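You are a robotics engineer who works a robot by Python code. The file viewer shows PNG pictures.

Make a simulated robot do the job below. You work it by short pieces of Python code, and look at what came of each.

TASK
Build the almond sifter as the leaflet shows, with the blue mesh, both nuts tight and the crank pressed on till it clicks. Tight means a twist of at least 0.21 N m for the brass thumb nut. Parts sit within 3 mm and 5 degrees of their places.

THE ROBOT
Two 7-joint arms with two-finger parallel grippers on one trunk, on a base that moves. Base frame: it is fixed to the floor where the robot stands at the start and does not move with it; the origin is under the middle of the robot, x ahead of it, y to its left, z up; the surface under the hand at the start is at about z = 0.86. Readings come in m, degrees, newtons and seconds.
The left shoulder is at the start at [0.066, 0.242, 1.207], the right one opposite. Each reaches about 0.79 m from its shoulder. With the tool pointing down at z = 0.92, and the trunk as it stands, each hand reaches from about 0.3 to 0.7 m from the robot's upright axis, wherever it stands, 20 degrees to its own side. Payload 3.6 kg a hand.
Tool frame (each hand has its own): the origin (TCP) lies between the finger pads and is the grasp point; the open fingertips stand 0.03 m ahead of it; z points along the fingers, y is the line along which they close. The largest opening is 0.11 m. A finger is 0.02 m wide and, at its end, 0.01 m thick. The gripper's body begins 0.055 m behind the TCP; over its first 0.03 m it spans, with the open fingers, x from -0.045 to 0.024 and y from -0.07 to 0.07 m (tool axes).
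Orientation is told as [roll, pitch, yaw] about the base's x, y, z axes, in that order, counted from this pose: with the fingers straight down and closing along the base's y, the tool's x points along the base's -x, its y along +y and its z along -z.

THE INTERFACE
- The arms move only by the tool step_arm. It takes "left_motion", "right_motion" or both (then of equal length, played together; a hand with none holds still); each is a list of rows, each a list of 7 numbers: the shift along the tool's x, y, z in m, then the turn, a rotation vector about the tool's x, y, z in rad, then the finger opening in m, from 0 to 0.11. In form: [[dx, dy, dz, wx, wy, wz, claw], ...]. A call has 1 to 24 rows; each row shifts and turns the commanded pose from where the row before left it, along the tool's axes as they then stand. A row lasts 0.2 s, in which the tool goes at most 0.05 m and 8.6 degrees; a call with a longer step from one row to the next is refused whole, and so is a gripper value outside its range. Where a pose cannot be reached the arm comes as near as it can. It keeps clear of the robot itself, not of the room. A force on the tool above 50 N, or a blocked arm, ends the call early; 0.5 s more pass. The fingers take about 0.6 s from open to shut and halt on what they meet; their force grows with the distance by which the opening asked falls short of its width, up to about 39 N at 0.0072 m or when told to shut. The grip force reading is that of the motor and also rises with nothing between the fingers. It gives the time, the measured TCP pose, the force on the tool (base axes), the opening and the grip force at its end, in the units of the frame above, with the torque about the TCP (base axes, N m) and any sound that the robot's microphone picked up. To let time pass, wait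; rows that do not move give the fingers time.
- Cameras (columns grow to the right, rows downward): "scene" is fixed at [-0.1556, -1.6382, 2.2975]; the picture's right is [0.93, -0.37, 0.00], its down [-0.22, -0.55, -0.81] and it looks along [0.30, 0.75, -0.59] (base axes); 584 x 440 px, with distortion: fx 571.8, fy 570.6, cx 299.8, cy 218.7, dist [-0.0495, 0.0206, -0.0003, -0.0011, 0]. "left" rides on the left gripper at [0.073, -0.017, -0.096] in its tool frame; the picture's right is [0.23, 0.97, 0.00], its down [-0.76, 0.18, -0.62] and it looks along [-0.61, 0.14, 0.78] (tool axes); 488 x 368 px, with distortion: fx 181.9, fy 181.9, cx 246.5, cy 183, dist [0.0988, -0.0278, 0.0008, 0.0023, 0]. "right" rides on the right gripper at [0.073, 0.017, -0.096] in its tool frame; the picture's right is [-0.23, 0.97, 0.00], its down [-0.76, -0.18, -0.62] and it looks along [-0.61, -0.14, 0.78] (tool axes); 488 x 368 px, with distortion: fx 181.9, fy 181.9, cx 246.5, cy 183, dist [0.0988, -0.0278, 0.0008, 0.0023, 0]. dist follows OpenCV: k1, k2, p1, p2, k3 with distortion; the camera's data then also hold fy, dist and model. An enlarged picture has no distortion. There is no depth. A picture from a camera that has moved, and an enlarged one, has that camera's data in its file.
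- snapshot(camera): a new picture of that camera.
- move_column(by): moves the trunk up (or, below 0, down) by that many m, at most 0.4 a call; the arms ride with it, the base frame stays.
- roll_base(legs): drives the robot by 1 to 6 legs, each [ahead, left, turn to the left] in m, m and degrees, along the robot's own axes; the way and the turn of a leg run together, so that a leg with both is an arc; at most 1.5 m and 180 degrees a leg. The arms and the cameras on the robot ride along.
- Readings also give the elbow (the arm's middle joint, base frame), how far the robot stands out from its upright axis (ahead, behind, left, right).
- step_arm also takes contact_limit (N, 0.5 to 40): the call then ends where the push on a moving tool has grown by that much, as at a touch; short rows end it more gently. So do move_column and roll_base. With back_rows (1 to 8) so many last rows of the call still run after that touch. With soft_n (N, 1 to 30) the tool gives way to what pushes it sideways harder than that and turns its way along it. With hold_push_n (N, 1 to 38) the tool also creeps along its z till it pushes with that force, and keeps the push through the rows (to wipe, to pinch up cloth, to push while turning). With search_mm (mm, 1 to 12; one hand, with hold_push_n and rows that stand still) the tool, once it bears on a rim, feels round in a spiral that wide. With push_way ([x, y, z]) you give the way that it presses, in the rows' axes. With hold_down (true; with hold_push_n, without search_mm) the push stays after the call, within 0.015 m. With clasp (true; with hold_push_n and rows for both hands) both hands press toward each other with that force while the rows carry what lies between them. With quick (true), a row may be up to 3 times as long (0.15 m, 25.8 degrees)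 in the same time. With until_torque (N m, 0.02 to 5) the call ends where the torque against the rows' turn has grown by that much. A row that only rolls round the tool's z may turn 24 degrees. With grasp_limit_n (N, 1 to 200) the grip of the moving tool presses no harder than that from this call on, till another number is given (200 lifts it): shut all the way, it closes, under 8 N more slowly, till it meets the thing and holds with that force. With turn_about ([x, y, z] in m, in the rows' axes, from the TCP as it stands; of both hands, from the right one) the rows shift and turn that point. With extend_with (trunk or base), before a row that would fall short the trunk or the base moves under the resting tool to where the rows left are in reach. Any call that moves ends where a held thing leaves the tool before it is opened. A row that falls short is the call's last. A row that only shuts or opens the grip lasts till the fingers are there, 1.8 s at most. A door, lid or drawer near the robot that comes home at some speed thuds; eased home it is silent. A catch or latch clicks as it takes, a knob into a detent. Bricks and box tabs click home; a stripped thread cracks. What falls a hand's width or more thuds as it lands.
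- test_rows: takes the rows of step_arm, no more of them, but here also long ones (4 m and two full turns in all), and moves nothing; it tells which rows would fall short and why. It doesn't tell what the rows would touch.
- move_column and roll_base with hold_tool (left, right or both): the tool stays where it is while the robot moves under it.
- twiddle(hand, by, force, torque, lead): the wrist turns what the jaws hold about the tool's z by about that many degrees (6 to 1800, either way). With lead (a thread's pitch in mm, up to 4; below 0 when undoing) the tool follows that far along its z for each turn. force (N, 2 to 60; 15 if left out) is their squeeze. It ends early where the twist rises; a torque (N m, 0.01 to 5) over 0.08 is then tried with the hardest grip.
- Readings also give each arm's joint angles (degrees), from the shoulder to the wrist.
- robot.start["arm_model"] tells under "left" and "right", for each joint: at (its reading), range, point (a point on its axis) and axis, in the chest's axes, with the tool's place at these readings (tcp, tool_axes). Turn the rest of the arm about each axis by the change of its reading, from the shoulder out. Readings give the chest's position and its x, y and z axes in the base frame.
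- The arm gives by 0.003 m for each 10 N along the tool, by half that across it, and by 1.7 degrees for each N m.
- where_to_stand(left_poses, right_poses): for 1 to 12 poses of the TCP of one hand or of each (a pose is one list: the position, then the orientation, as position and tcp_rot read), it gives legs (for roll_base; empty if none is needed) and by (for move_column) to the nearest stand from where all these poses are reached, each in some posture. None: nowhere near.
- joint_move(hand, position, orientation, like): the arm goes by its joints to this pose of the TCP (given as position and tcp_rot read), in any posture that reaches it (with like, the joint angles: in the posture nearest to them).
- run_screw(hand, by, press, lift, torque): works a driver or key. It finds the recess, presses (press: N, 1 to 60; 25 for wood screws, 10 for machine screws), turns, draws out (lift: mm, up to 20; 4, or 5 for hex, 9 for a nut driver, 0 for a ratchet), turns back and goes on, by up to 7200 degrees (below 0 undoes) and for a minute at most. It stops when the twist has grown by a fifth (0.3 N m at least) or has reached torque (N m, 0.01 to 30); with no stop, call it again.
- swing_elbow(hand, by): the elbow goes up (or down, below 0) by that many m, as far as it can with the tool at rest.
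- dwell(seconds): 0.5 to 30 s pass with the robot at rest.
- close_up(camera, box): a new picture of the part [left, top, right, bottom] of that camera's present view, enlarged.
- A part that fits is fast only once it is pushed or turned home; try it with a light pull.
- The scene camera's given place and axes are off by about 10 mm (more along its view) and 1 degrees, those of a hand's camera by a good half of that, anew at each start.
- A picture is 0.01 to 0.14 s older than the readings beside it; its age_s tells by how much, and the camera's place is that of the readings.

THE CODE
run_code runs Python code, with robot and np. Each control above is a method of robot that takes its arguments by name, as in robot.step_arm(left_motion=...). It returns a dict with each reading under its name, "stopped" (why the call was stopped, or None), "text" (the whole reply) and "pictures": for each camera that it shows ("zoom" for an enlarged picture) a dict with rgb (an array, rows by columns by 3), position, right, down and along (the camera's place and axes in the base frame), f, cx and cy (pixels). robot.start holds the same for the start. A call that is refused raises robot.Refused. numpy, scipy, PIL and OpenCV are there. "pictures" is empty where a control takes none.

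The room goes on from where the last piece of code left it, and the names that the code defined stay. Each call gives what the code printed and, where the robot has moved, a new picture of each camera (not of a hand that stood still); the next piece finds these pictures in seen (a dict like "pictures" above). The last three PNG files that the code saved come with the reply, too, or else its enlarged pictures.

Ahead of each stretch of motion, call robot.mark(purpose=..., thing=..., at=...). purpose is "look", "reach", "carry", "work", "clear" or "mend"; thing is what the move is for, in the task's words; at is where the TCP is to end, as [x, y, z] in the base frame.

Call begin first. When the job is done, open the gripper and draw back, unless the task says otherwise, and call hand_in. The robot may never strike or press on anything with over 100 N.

Request:
begin()

```text
The code runs in /workdir/runs/start0.
t: 0.0
left_position: [0.4635, 0.1019, 1.2387]
left_tcp_rot: [0.1, 0.0, 0.0]
left_ft_force: [-0.8, -0.6, -0.8]
left_ft_torque: [-0.02, 0.0, -0.03]
left_grip_width: 0.1103
left_finger_force: 0.0
left_joint angles: [134.1, 23.7, -100.6, 86.6, 163.7, -119.6, 102.4]
left_elbow: [0.3084, 0.3393, 1.3801]
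right_position: [0.3961, -0.2379, 1.1897]
right_tcp_rot: [0.1, 0.0, -0.1]
right_ft_force: [0.0, -0.3, -0.1]
right_ft_torque: [0.0, 0.02, 0.0]
right_grip_width: 0.1099
right_finger_force: 0.1
right_joint angles: [123.9, 53.6, -88.4, 114.7, -113.0, 130.7, -163.1]
right_elbow: [0.2526, -0.4771, 1.299]
trunk travel left (down, up): [-0.322, 0.441]
robot x, y, heading: [0.0012, -0.0008, 0.1]
stands out: [0.519, 0.279, 0.41, 0.54]
chest position: [0.0458, -0.0006, 1.2083]
chest axes: [[0.9917, 0.0, -0.1288], [0.0, 1.0, 0.0001], [0.1288, -0.0001, 0.9917]]
at 0 s; pictures: scene, right, left
```

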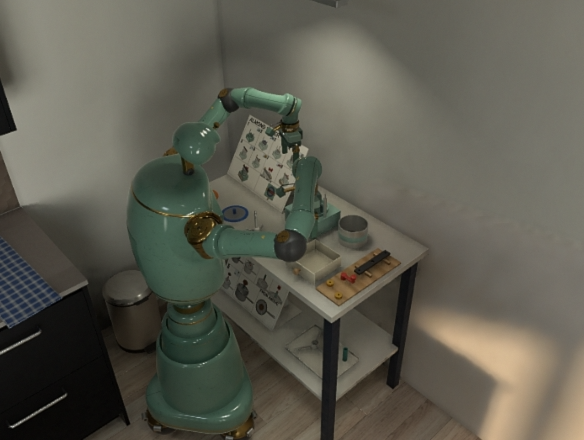

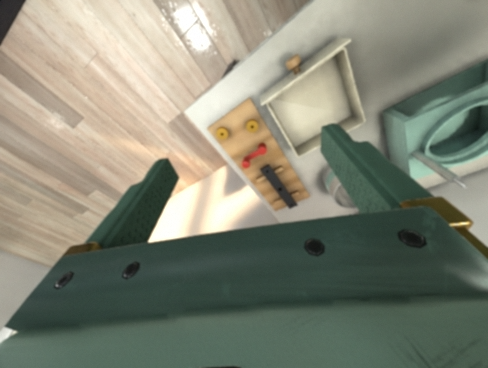

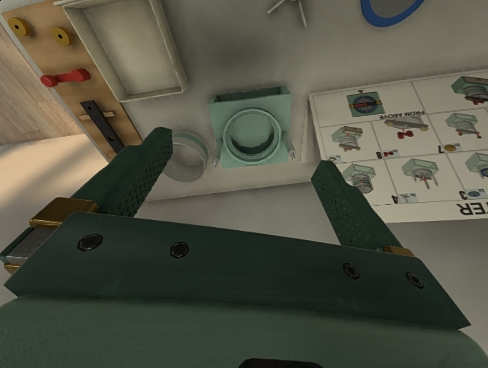

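```python
from PIL import Image
import cv2, json
def save(p,name,scale=1):
    im=Image.fromarray(np.asarray(p['rgb']).astype(np.uint8))
    if scale!=1: im=im.resize((int(im.width*scale),int(im.height*scale)),Image.LANCZOS)
    im.save(name)
print(robot.start.keys())
print(robot.start['arm_model'])
for k,p in robot.start['pictures'].items():
    print(k,{a:b for a,b in p.items() if a!='rgb'})
r=robot.close_up(camera='scene',box=[220,105,320,205]); print(r['text']); save(r['pictures']['zoom'],'a.png')
print(r['pictures']['zoom']['rgb'].shape)
r=robot.close_up(camera='scene',box=[210,245,310,335]); save(r['pictures']['zoom'],'b.png')
r=robot.close_up(camera='scene',box=[290,195,420,315]); save(r['pictures']['zoom'],'c.png')
```

```text
dict_keys(['stopped', 'text', 't', 'left_position', 'left_tcp_rot', 'left_ft_force', 'left_ft_torque', 'left_grip_width', 'left_finger_force', 'left_joint angles', 'left_elbow', 'right_position', 'right_tcp_rot', 'right_ft_force', 'right_ft_torque', 'right_grip_width', 'right_finger_force', 'right_joint angles', 'right_elbow', 'trunk travel left (down, up)', 'robot x, y, heading', 'stands out', 'chest position', 'chest axes', 'pictures', 'arm_model'])
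{'left': {'at': [134.06, 23.74, -100.65, 86.62, 163.66, -119.59, 102.45], 'range': [[-66.0, 170.0], [-23.0, 147.0], [-147.0, 147.0], [2.0, 144.0], [-164.0, 164.0], [-164.0, 164.0], [-172.0, 172.0]], 'point': [[0.0193, 0.1738, 0.0002], [0.0193, 0.2418, 0.0002], [0.0809, 0.2795, 0.0598], [0.2365, 0.3412, 0.203], [0.2965, 0.2739, 0.2379], [0.3848, 0.1027, 0.2731], [0.3919, 0.1027, 0.2186]], 'axis': [[0.0, -1.0, 0.0001], [-0.6957, 0.0001, 0.7183], [-0.6575, -0.4027, -0.6368], [0.6303, 0.169, -0.7577], [-0.4508, 0.8743, -0.1799], [-0.9032, 0.186, 0.3869], [-0.129, 0.0002, 0.9916]], 'slides': [False, False, False, False, False, False, False], 'tcp': [0.4093, 0.1026, 0.0847], 'tool_axes': [[-0.9917, -0.0009, -0.129], [-0.0008, 1.0, -0.0003], [0.129, -0.0002, -0.9916]]}, 'right': {'at': [123.9, 53.59, -88.42, 114.67, -113.03, 130.66, -163.14], 'range': [[-66.0, 170.0], [-23.0, 147.0], [-147.0, 147.0], [2.0, 144.0], [-164.0, 164.0], [-164.0, 164.0], [-172.0, 172.0]], 'point': [[0.0193, -0.1736, 0.0002], [0.0193, -0.2416, 0.0002], [0.0654, -0.3169, 0.0312], [0.192, -0.4754, 0.1174], [0.2486, -0.4089, 0.1587], [0.3244, -0.2375, 0.2156], [0.3315, -0.2375, 0.1611]], 'axis': [[0.0, -1.0, 0.0001], [0.5582, -0.0001, -0.8297], [0.4924, -0.8048, 0.3314], [-0.5765, -0.0163, 0.8169], [0.387, 0.8751, 0.2906], [-0.1846, 0.8287, -0.5284], [0.1288, 0.0, -0.9917]], 'slides': [False, False, False, False, False, False, False], 'tcp': [0.3489, -0.2375, 0.0272], 'tool_axes': [[-0.9917, 0.0, -0.1288], [0.0, 1.0, 0.0], [0.1288, 0.0, -0.9917]]}}
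scene {'position': array([-0.1556, -1.6382,  2.2975]), 'right': array([ 0.9297, -0.3682,  0.    ]), 'down': array([-0.2182, -0.551 , -0.8055]), 'along': array([ 0.2966,  0.7489, -0.5926]), 'f': 571.8, 'cx': 299.8, 'cy': 218.7, 'fy': 570.6, 'dist': array([-0.0495,  0.0206, -0.0003, -0.0011,  0.    ]), 'model': 'radial', 'age_s': 0.065}
right {'position': array([ 0.3228, -0.2222,  1.2881]), 'right': array([ 2.265e-01,  9.740e-01, -9.000e-04]), 'down': array([ 0.7626, -0.1769,  0.6222]), 'along': array([ 0.6058, -0.1416, -0.7829]), 'f': 181.9, 'cx': 246.5, 'cy': 183.0, 'fy': 181.9, 'dist': array([ 0.0988, -0.0278,  0.0008,  0.0023,  0.    ]), 'model': 'radial', 'age_s': 0.04}
left {'position': array([0.3914, 0.086 , 1.3355]), 'right': array([-0.228 ,  0.9736, -0.0017]), 'down': array([0.7621, 0.1795, 0.6221]), 'along': array([ 0.606 ,  0.1405, -0.783 ]), 'f': 181.9, 'cx': 246.5, 'cy': 183.0, 'fy': 181.9, 'dist': array([ 0.0988, -0.0278,  0.0008,  0.0023,  0.    ]), 'model': 'radial', 'age_s': 0.046}
4.41 times; it has an f, cx and cy of its own
(443, 584, 3)
at 0 s; pictures: a.png, b.png, c.png
```

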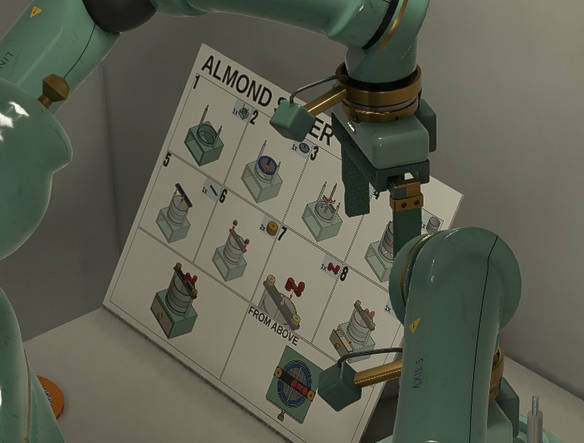

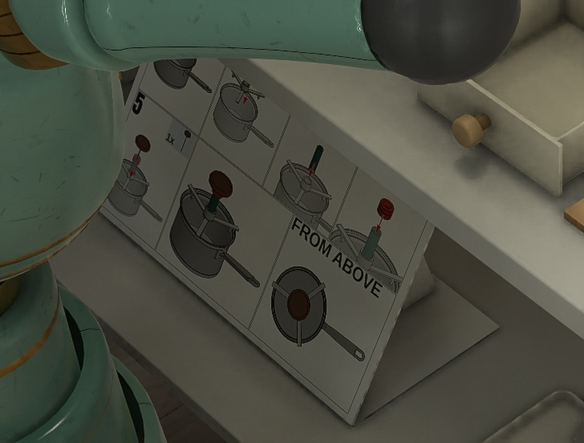

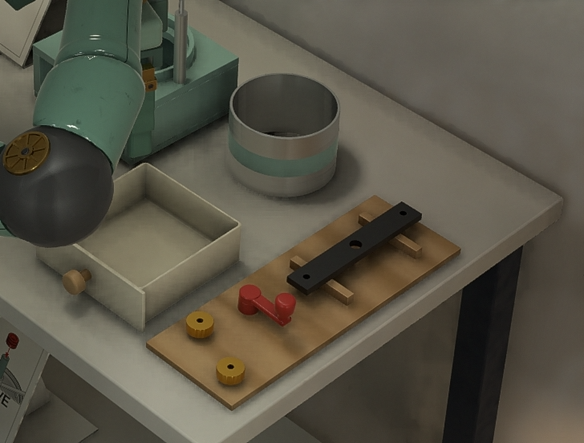

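```python
def zoom(cam,box,name=None,scale=1,rot=0):
    r=robot.close_up(camera=cam,box=box); p=r['pictures']['zoom']
    if name:
        im=Image.fromarray(np.asarray(p['rgb']).astype(np.uint8))
        if scale!=1: im=im.resize((int(im.width*scale),int(im.height*scale)),Image.LANCZOS)
        if rot: im=im.rotate(rot,expand=True)
        im.save(name)
    return p
p=zoom('left',[305,65,488,225],'a.png',2,180)
p=zoom('scene',[235,112,290,160],'b.png',2)
p=zoom('scene',[225,145,295,205],'c.png',2)
```

```text
at 0 s; pictures: a.png, b.png, c.png
```

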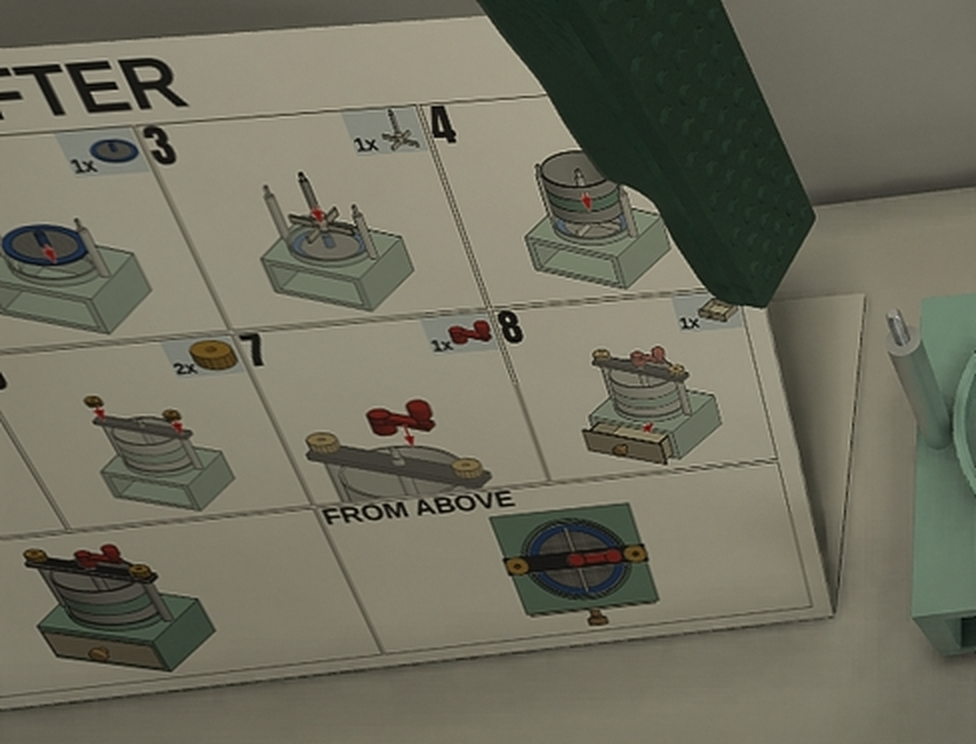

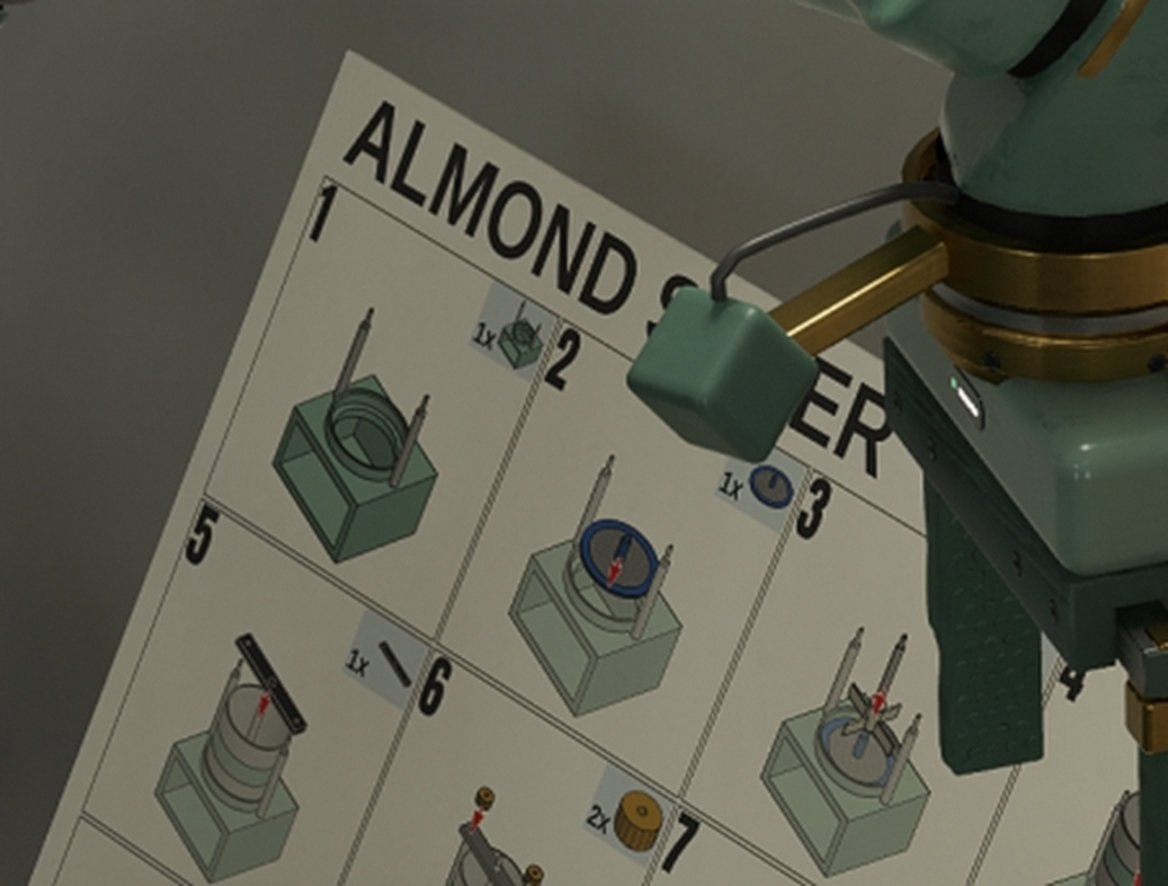

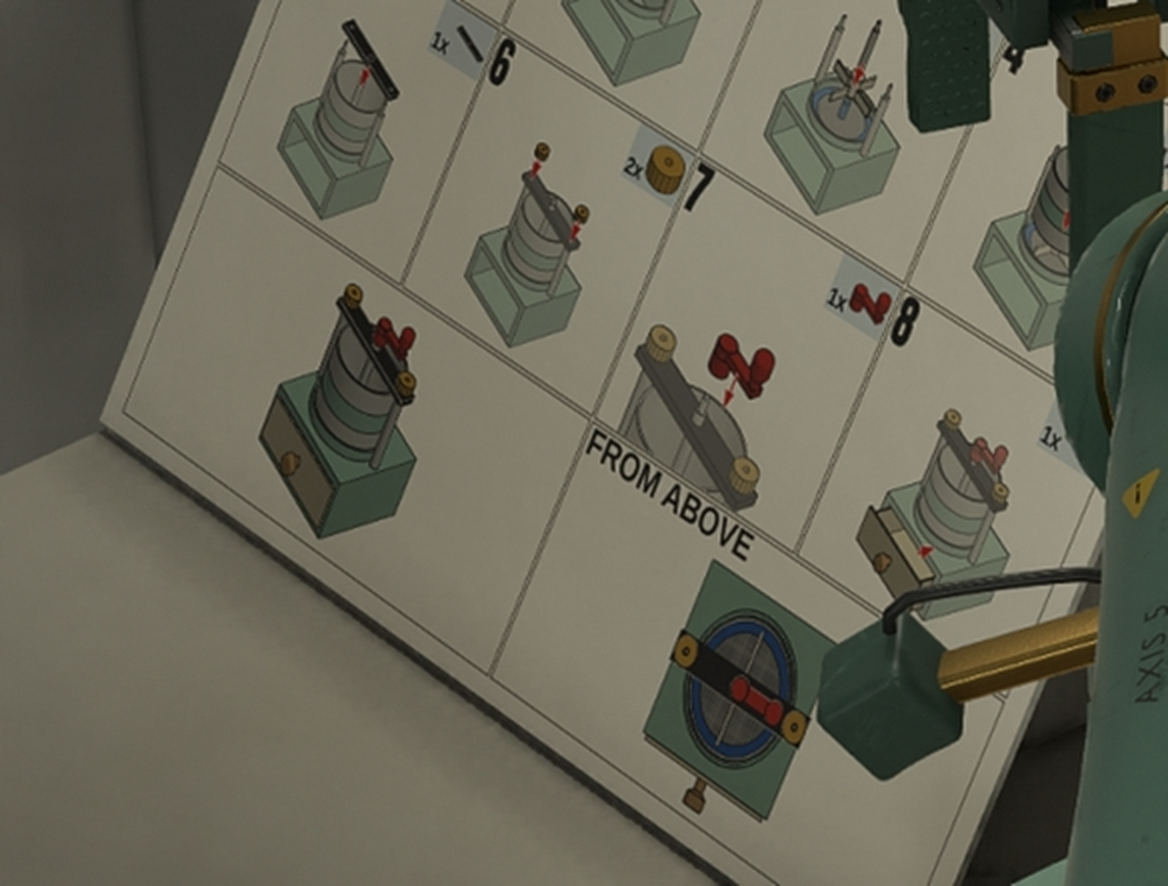

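```python
p=zoom('scene',[205,180,285,240],'a.png',2)
p=zoom('left',[160,70,320,190],'b.png',2,180)
p=zoom('left',[250,0,440,100],'c.png',2,180)
```

```text
at 0 s; pictures: a.png, b.png, c.png
```

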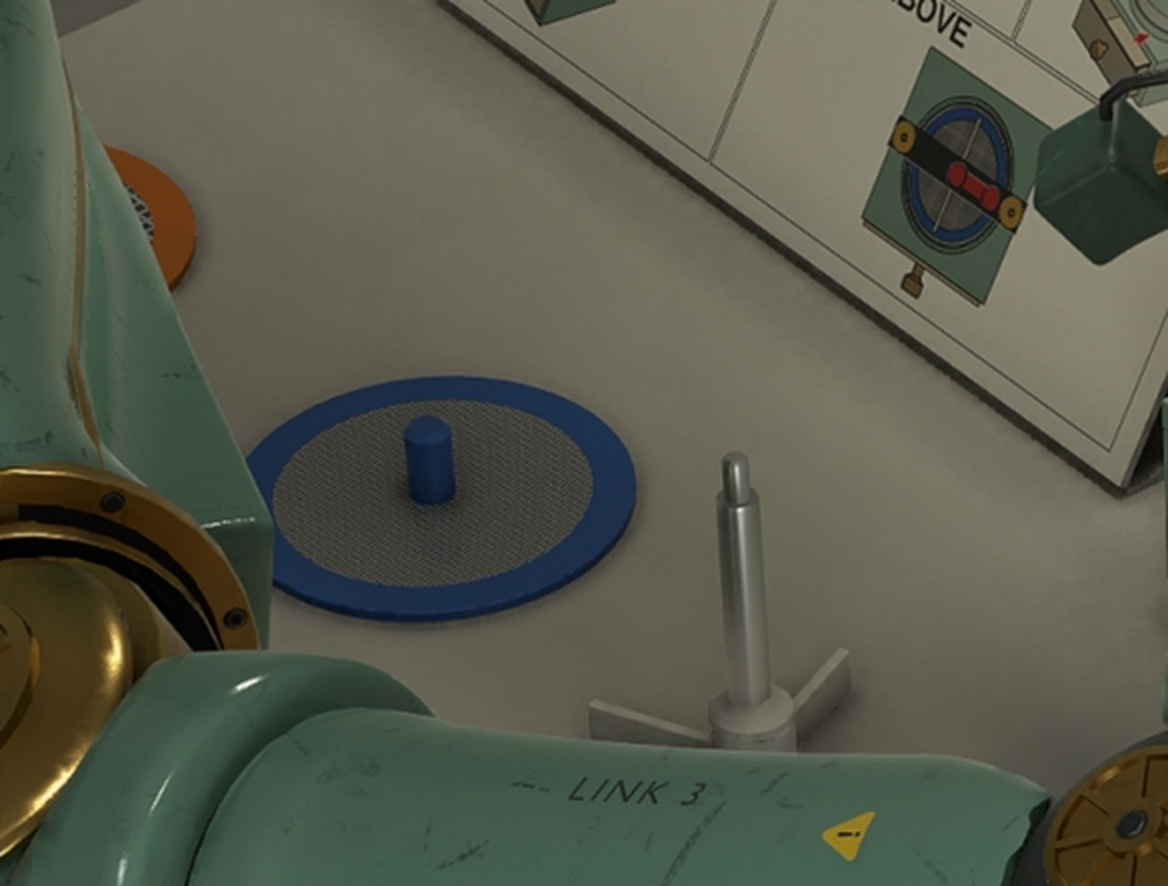

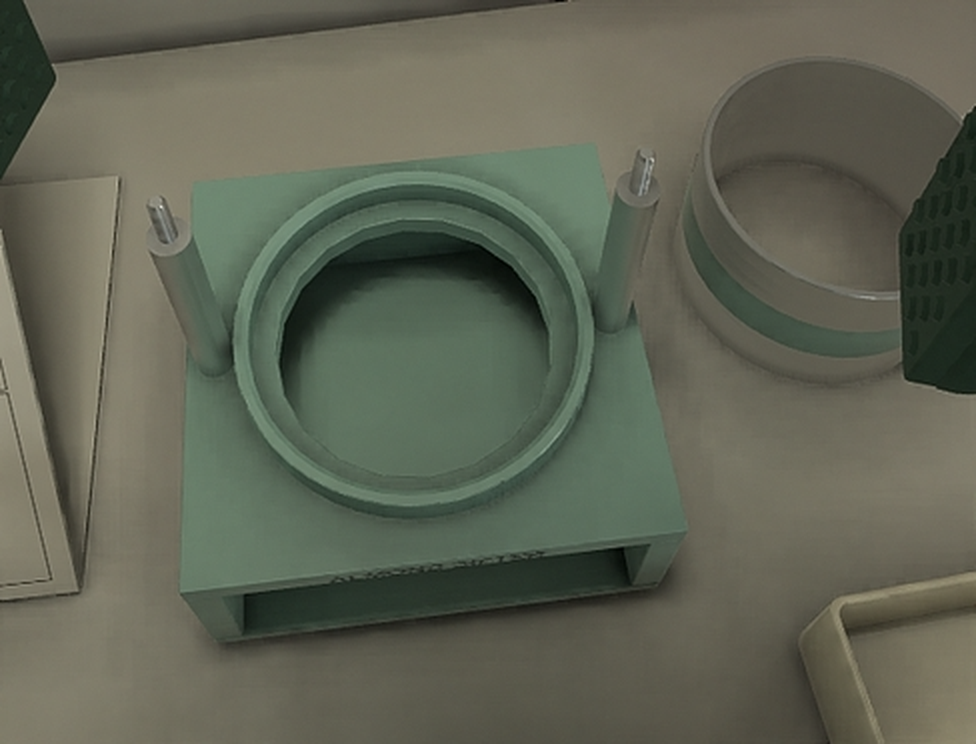

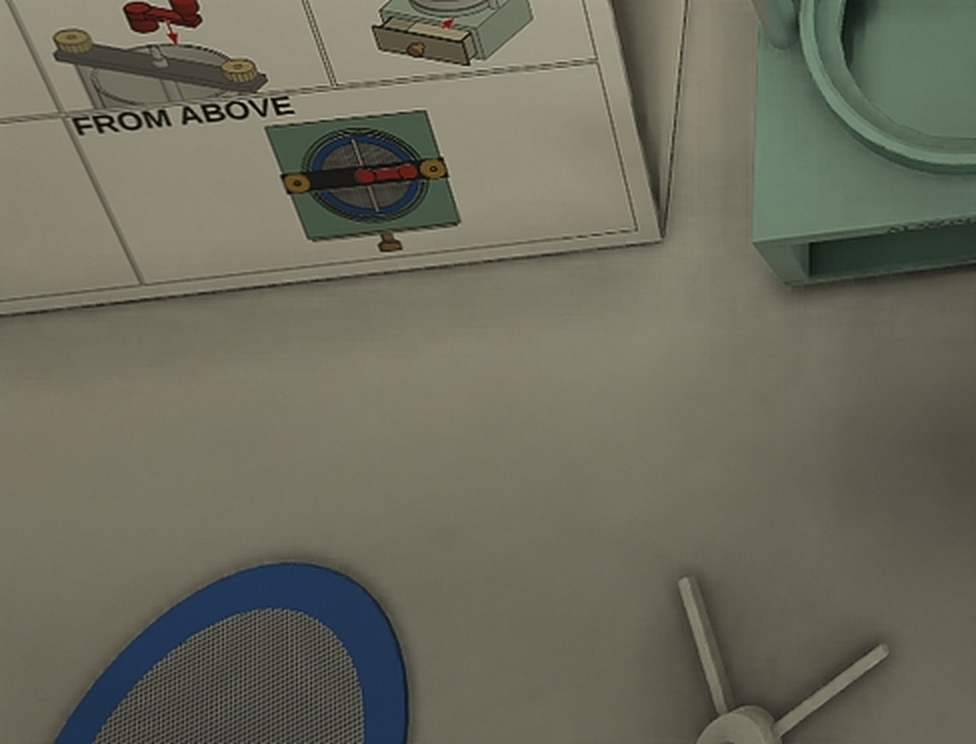

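```python
p=zoom('right',[195,85,325,225],'a.png',2,180)
p=zoom('right',[250,25,390,165],'b.png',2,180)
p=zoom('left',[0,0,190,160],'c.png',2,180)
```

```text
at 0 s; pictures: a.png, b.png, c.png
```

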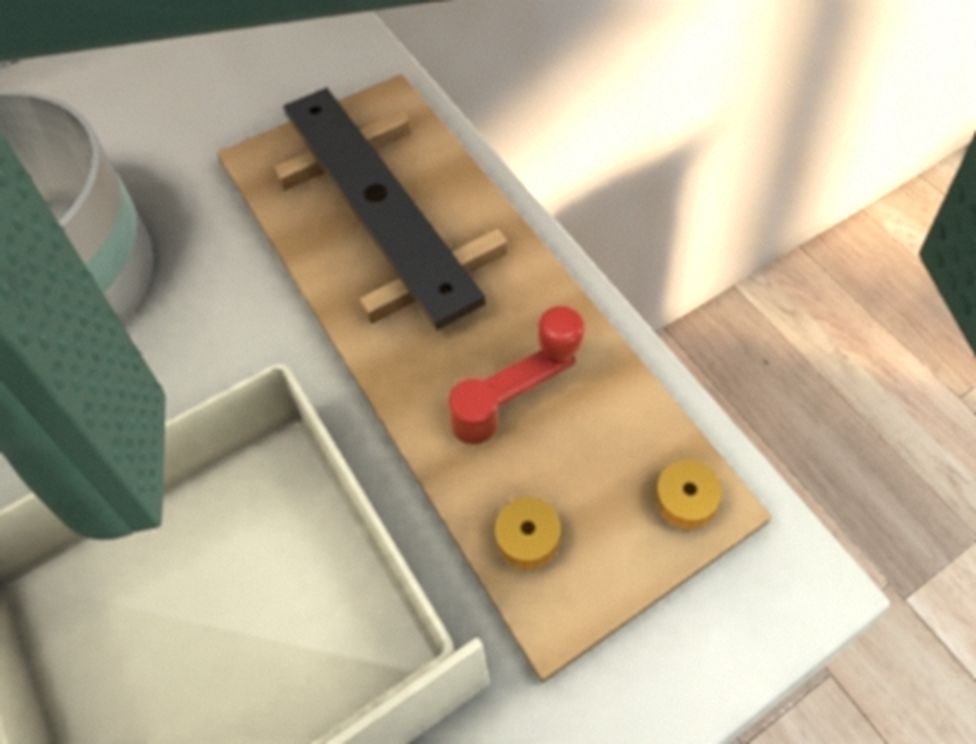

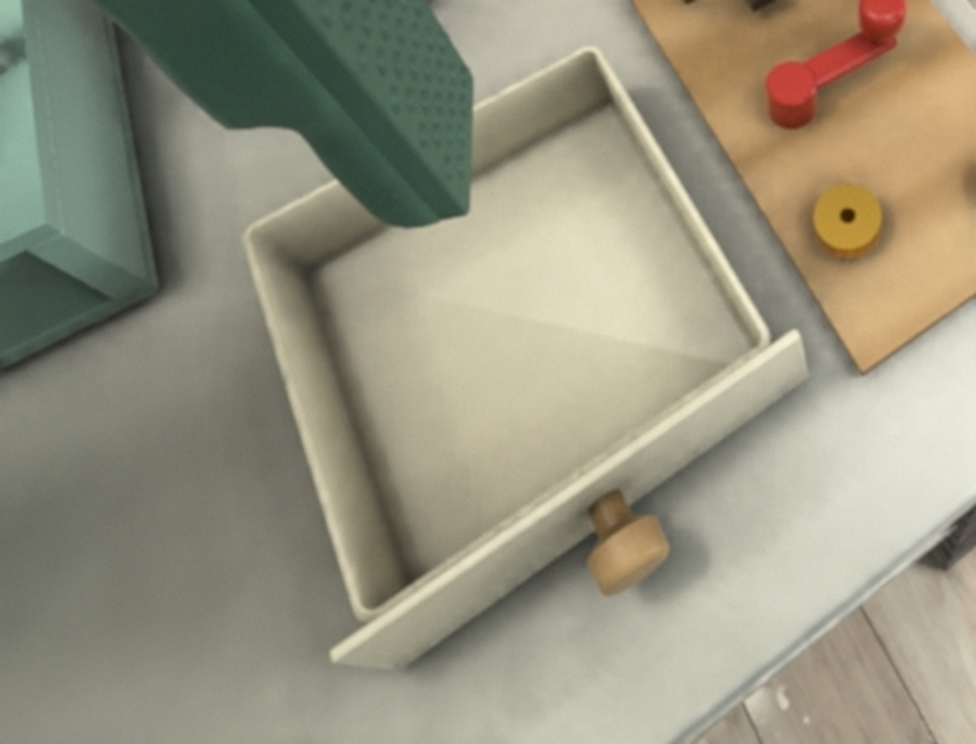

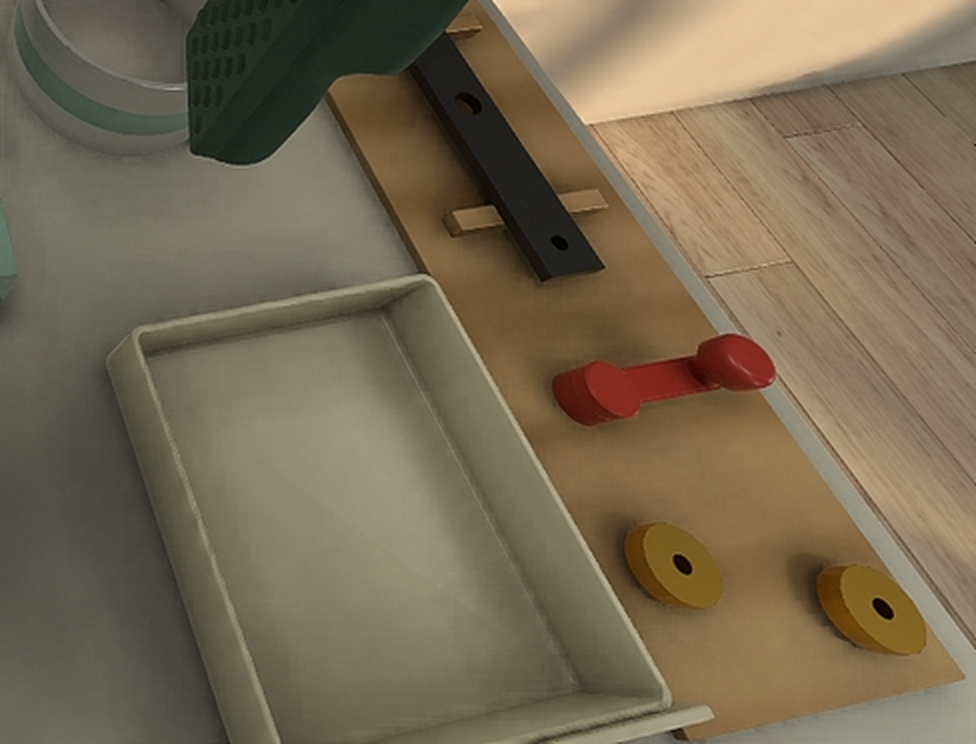

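```python
from scipy.spatial.transform import Rotation as Rot
from scipy.optimize import least_squares
from PIL import ImageDraw
np.set_printoptions(precision=4,suppress=True,linewidth=150)
R0=np.diag([-1.,1.,-1.])
def rpy2R(rpy): return Rot.from_euler('xyz',rpy,degrees=True).as_matrix()@R0
def R2rpy(R): return Rot.from_matrix(R@R0.T).as_euler('xyz',degrees=True)
state=dict(robot.start)
def upd(r):
    for k,v in r.items():
        if k not in('pictures','text'): state[k]=v
    return r
def pose(h): return np.array(state[h+'_position'],float), rpy2R(state[h+'_tcp_rot'])
V={}
def mkview(p,cam,key,scale=2,rot=None,gain=None,savef=True):
    if rot is None: rot=(cam!='scene')
    a=np.asarray(p['rgb']).astype(np.uint8)
    H,W=a.shape[:2]
    v=dict(cam=cam,pos=np.array(p['position'],float),R=np.array([p['right'],p['down'],p['along']],float).T,
           f=p['f']*scale,fy=p.get('fy',p['f'])*scale,cx=(p['cx']+.5)*scale-.5,cy=(p['cy']+.5)*scale-.5,dist=p.get('dist'))
    u,s,vt=np.linalg.svd(v['R']); v['R']=u@vt
    a=cv2.resize(a,(W*scale,H*scale),interpolation=cv2.INTER_CUBIC)
    if rot:
        a=a[::-1,::-1].copy(); v['cx']=W*scale-1-v['cx']; v['cy']=H*scale-1-v['cy']; v['R']=v['R']@np.diag([-1,-1,1.])
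        if v['dist'] is not None: v['dist']=np.array(v['dist'])*[1,1,-1,-1,1]
    v['img']=a
    if cam!='scene': v['tp'],v['tR']=pose(cam)
    V[key]=v
    if savef:
        b=a
        if gain: b=(255*np.clip(a/255.*gain,0,1)**0.8).astype(np.uint8)
        Image.fromarray(b).save(key+'.png')
    return v
def Z(cam,box,key,**k):
    r=robot.close_up(camera=cam,box=[float(b) for b in box]); p=r['pictures']['zoom']
    v=mkview(p,cam,key,**k); v['raw']={a:b for a,b in p.items() if a!='rgb'}
    return v
v=Z('left',[340,85,395,125],'l1',gain=1.3); print(v['raw'])
v=Z('left',[375,105,440,150],'l2',gain=1.3)
v=Z('left',[390,150,450,195],'l3',gain=1.3)
print(robot.start['left_position'],robot.start['left_tcp_rot'])
```

```text
{'position': array([0.3914, 0.086 , 1.3355]), 'right': array([-0.228 ,  0.9736, -0.0017]), 'down': array([0.7621, 0.1795, 0.6221]), 'along': array([ 0.606 ,  0.1405, -0.783 ]), 'f': 1736.3, 'cx': -851.5, 'cy': 896.6, 'age_s': 0.046}
[0.4635, 0.1019, 1.2387] [0.1, 0.0, 0.0]
at 0 s; pictures: l1.png, l2.png, l3.png
```

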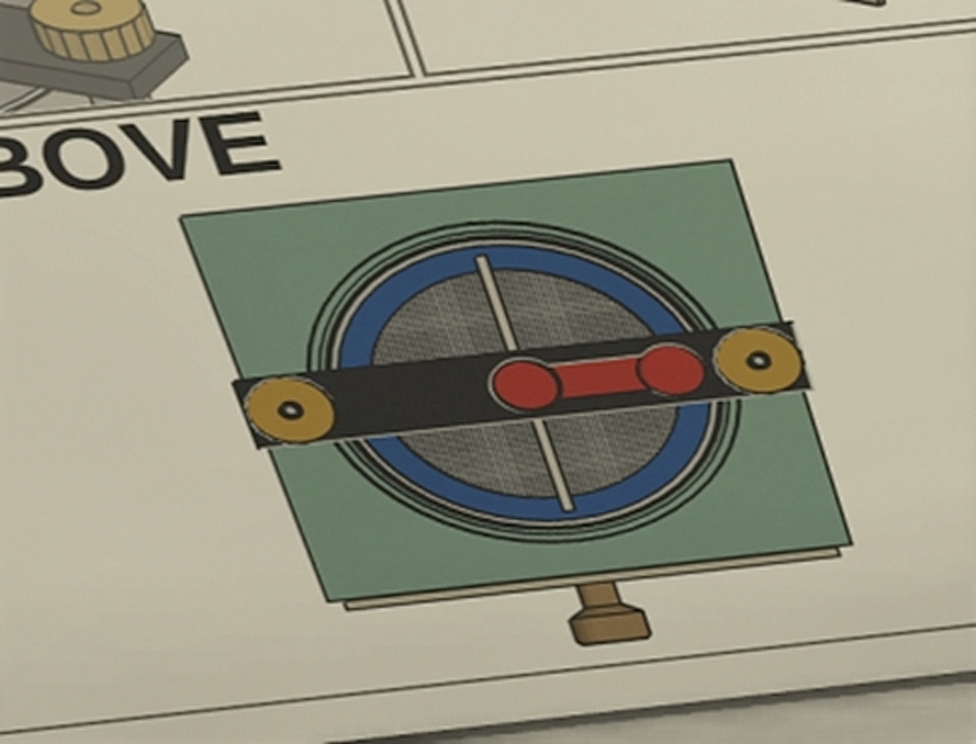

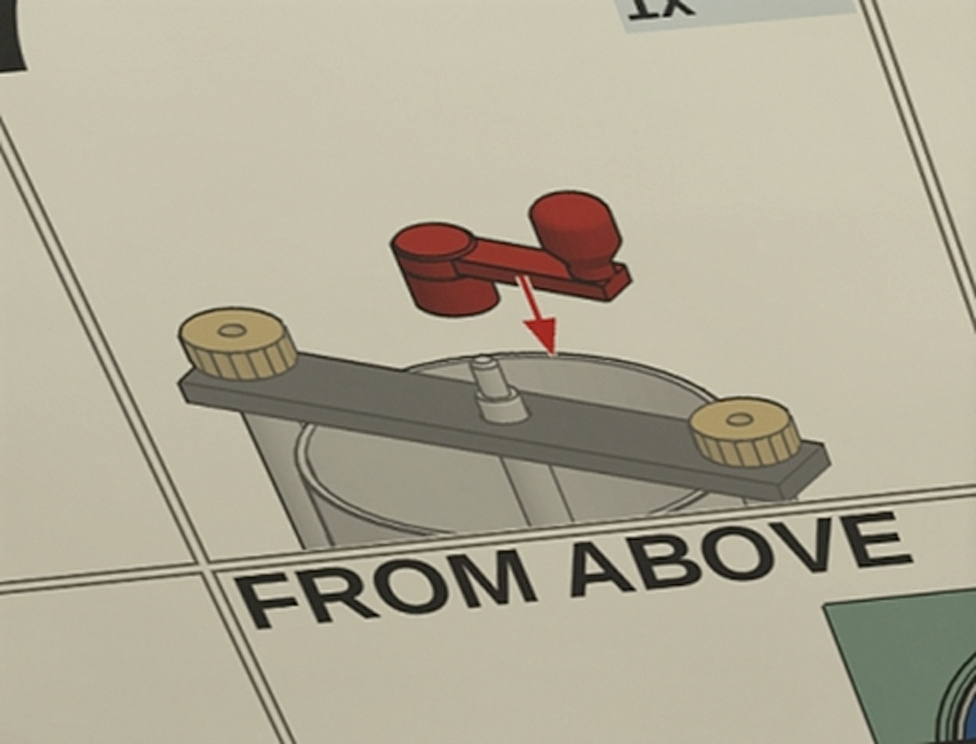

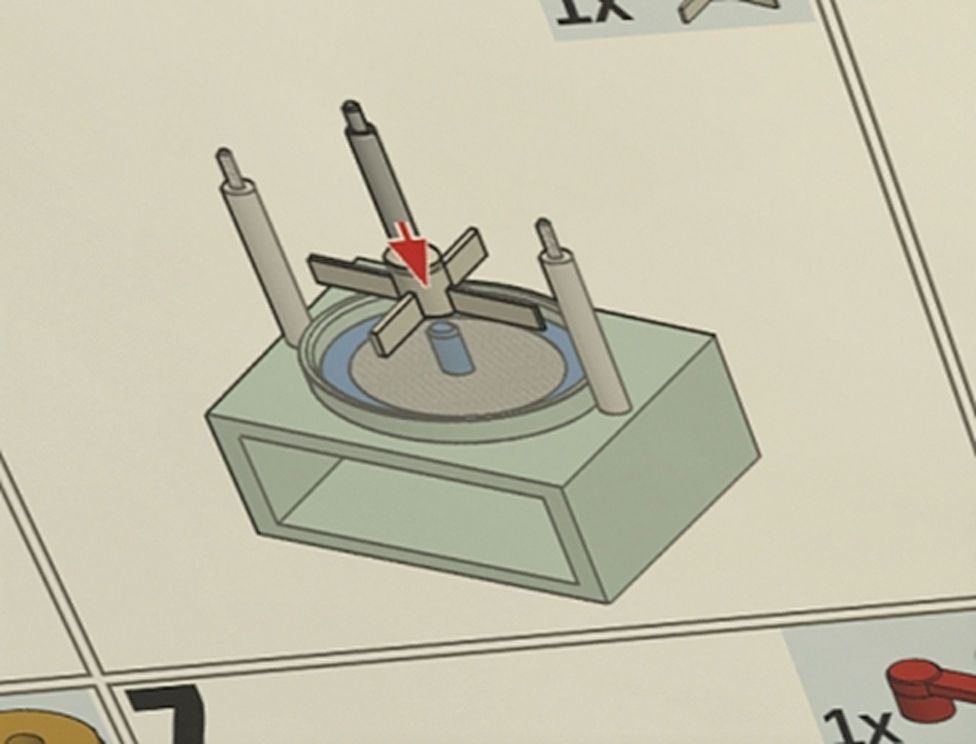

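```python
v=Z('scene',[310,240,406,312],'s1',gain=1.4)
v=Z('right',[195,85,325,225],'r1')
v=Z('left',[0,0,150,150],'l1',gain=1.3)
```

```text
at 0 s; pictures: s1.png, r1.png, l1.png
```

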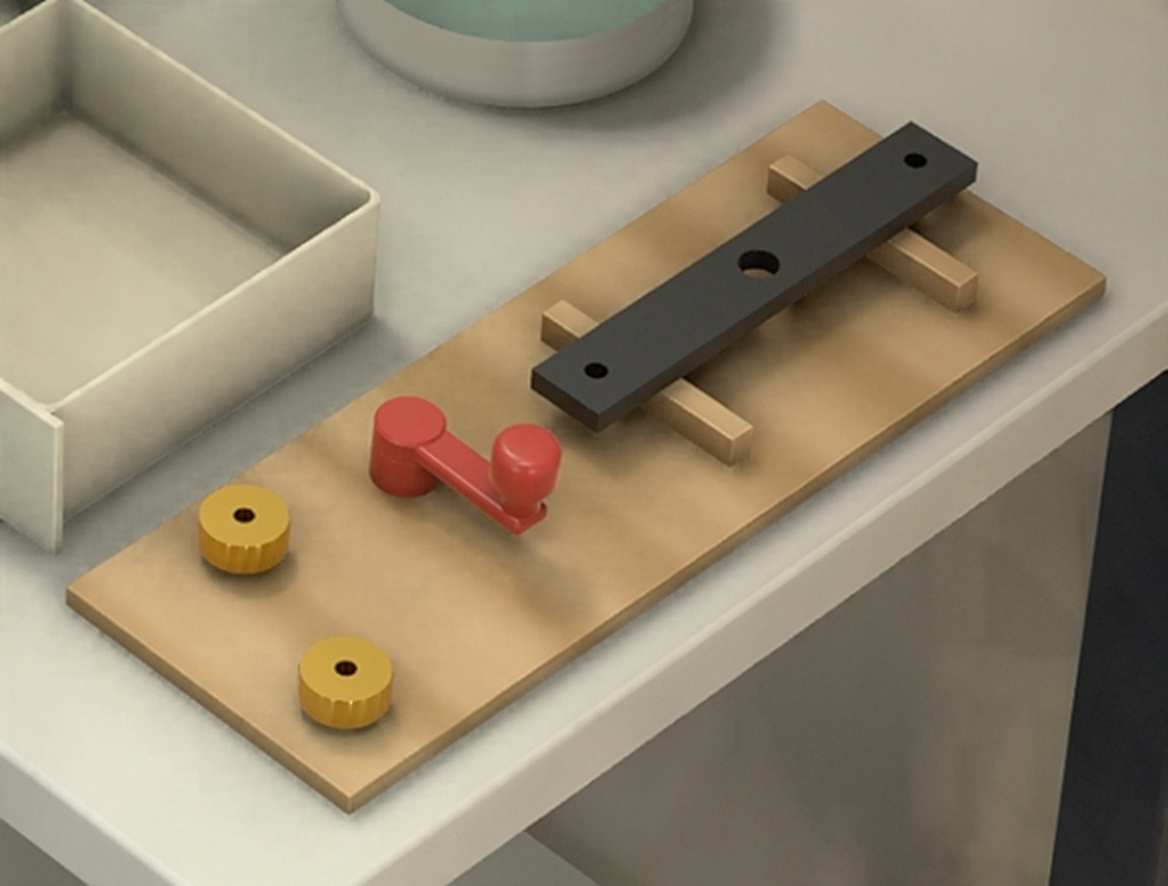

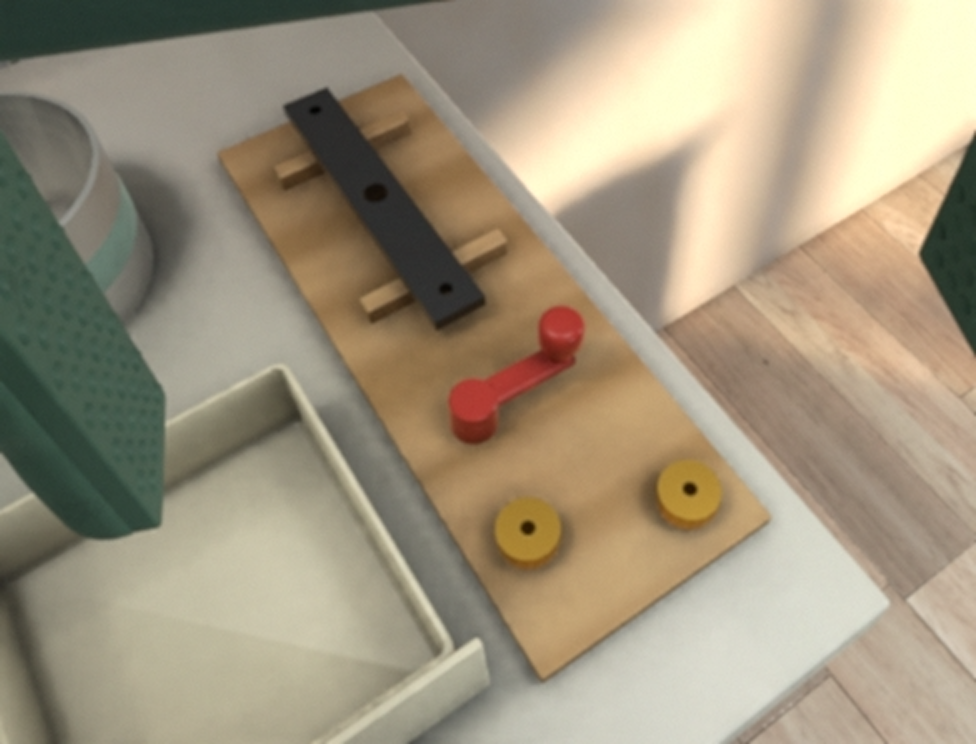

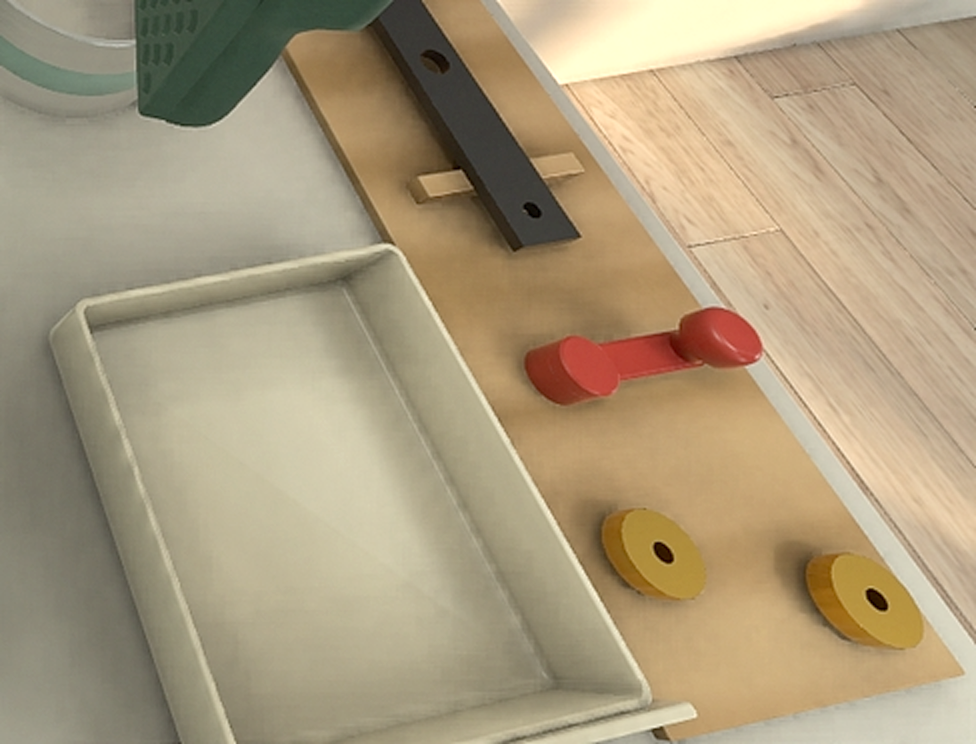

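```python
v=Z('scene',[285,185,381,257],'s2',gain=1.4)
v=Z('right',[368,50,488,200],'r2')
v=Z('left',[195,80,315,175],'l2',gain=1.3)
```

```text
at 0 s; pictures: s2.png, r2.png, l2.png
```

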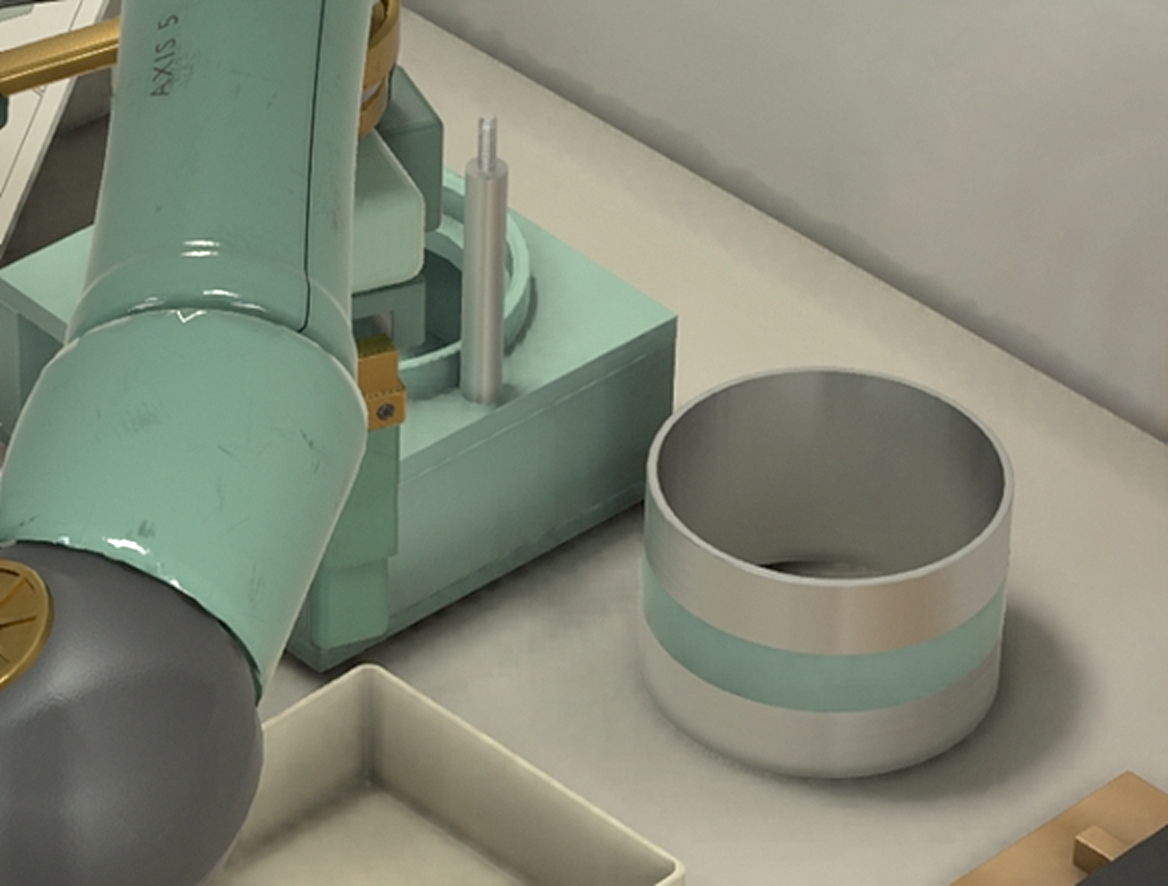

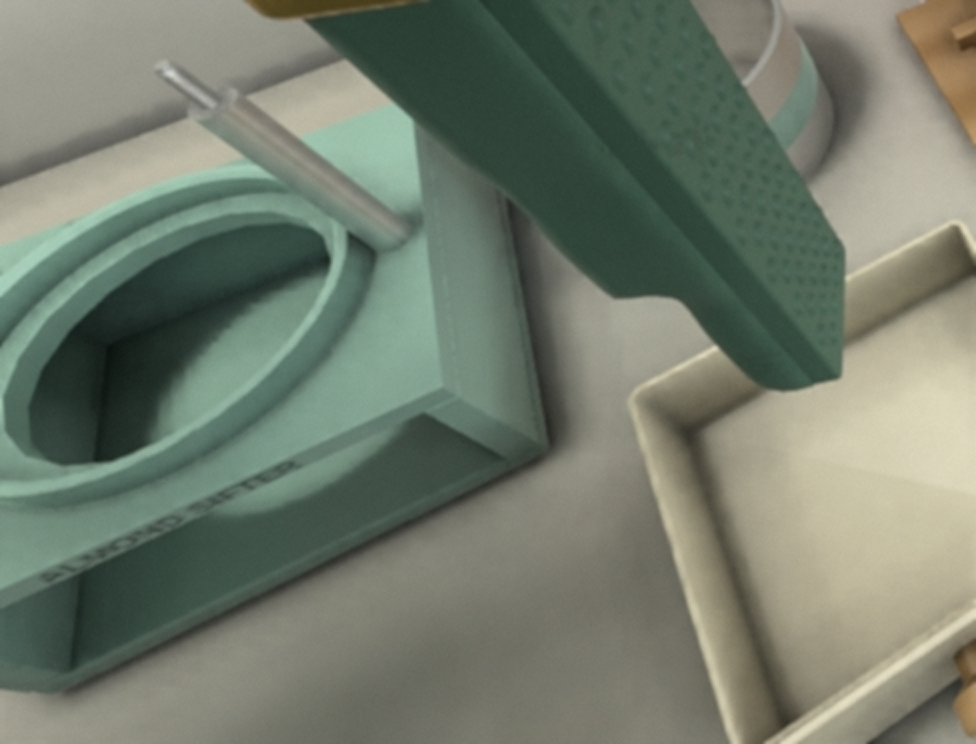

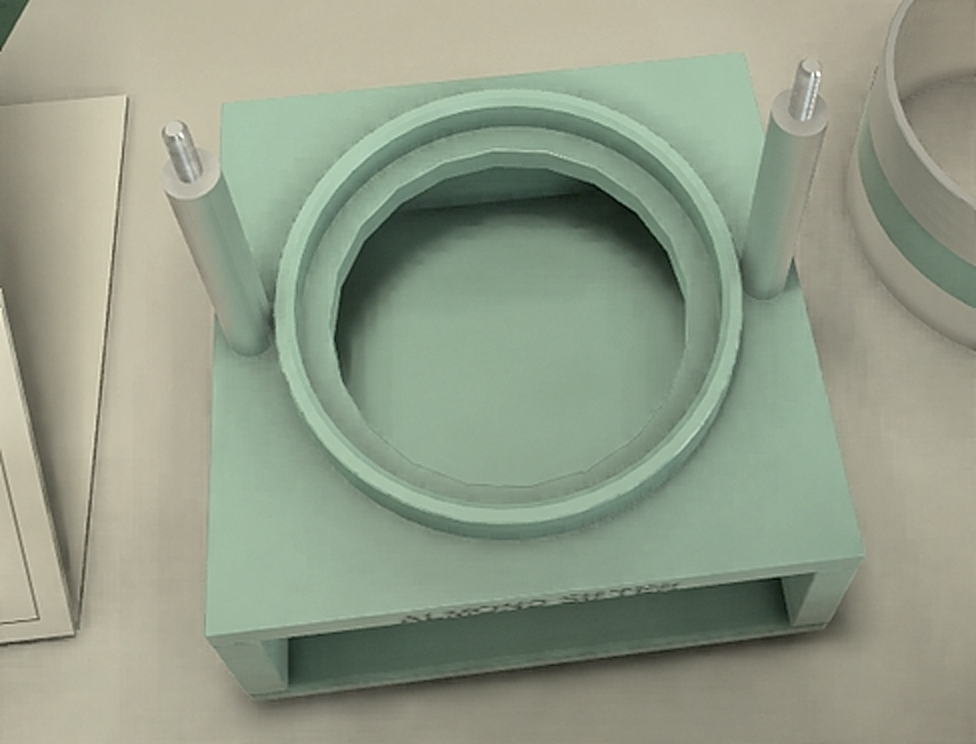

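```python
v=Z('scene',[205,175,301,247],'s3',gain=1.5)
v=Z('left',[255,0,425,125],'l3',gain=1.3)
v=Z('right',[250,25,390,165],'r3')
```

```text
at 0 s; pictures: s3.png, l3.png, r3.png
```

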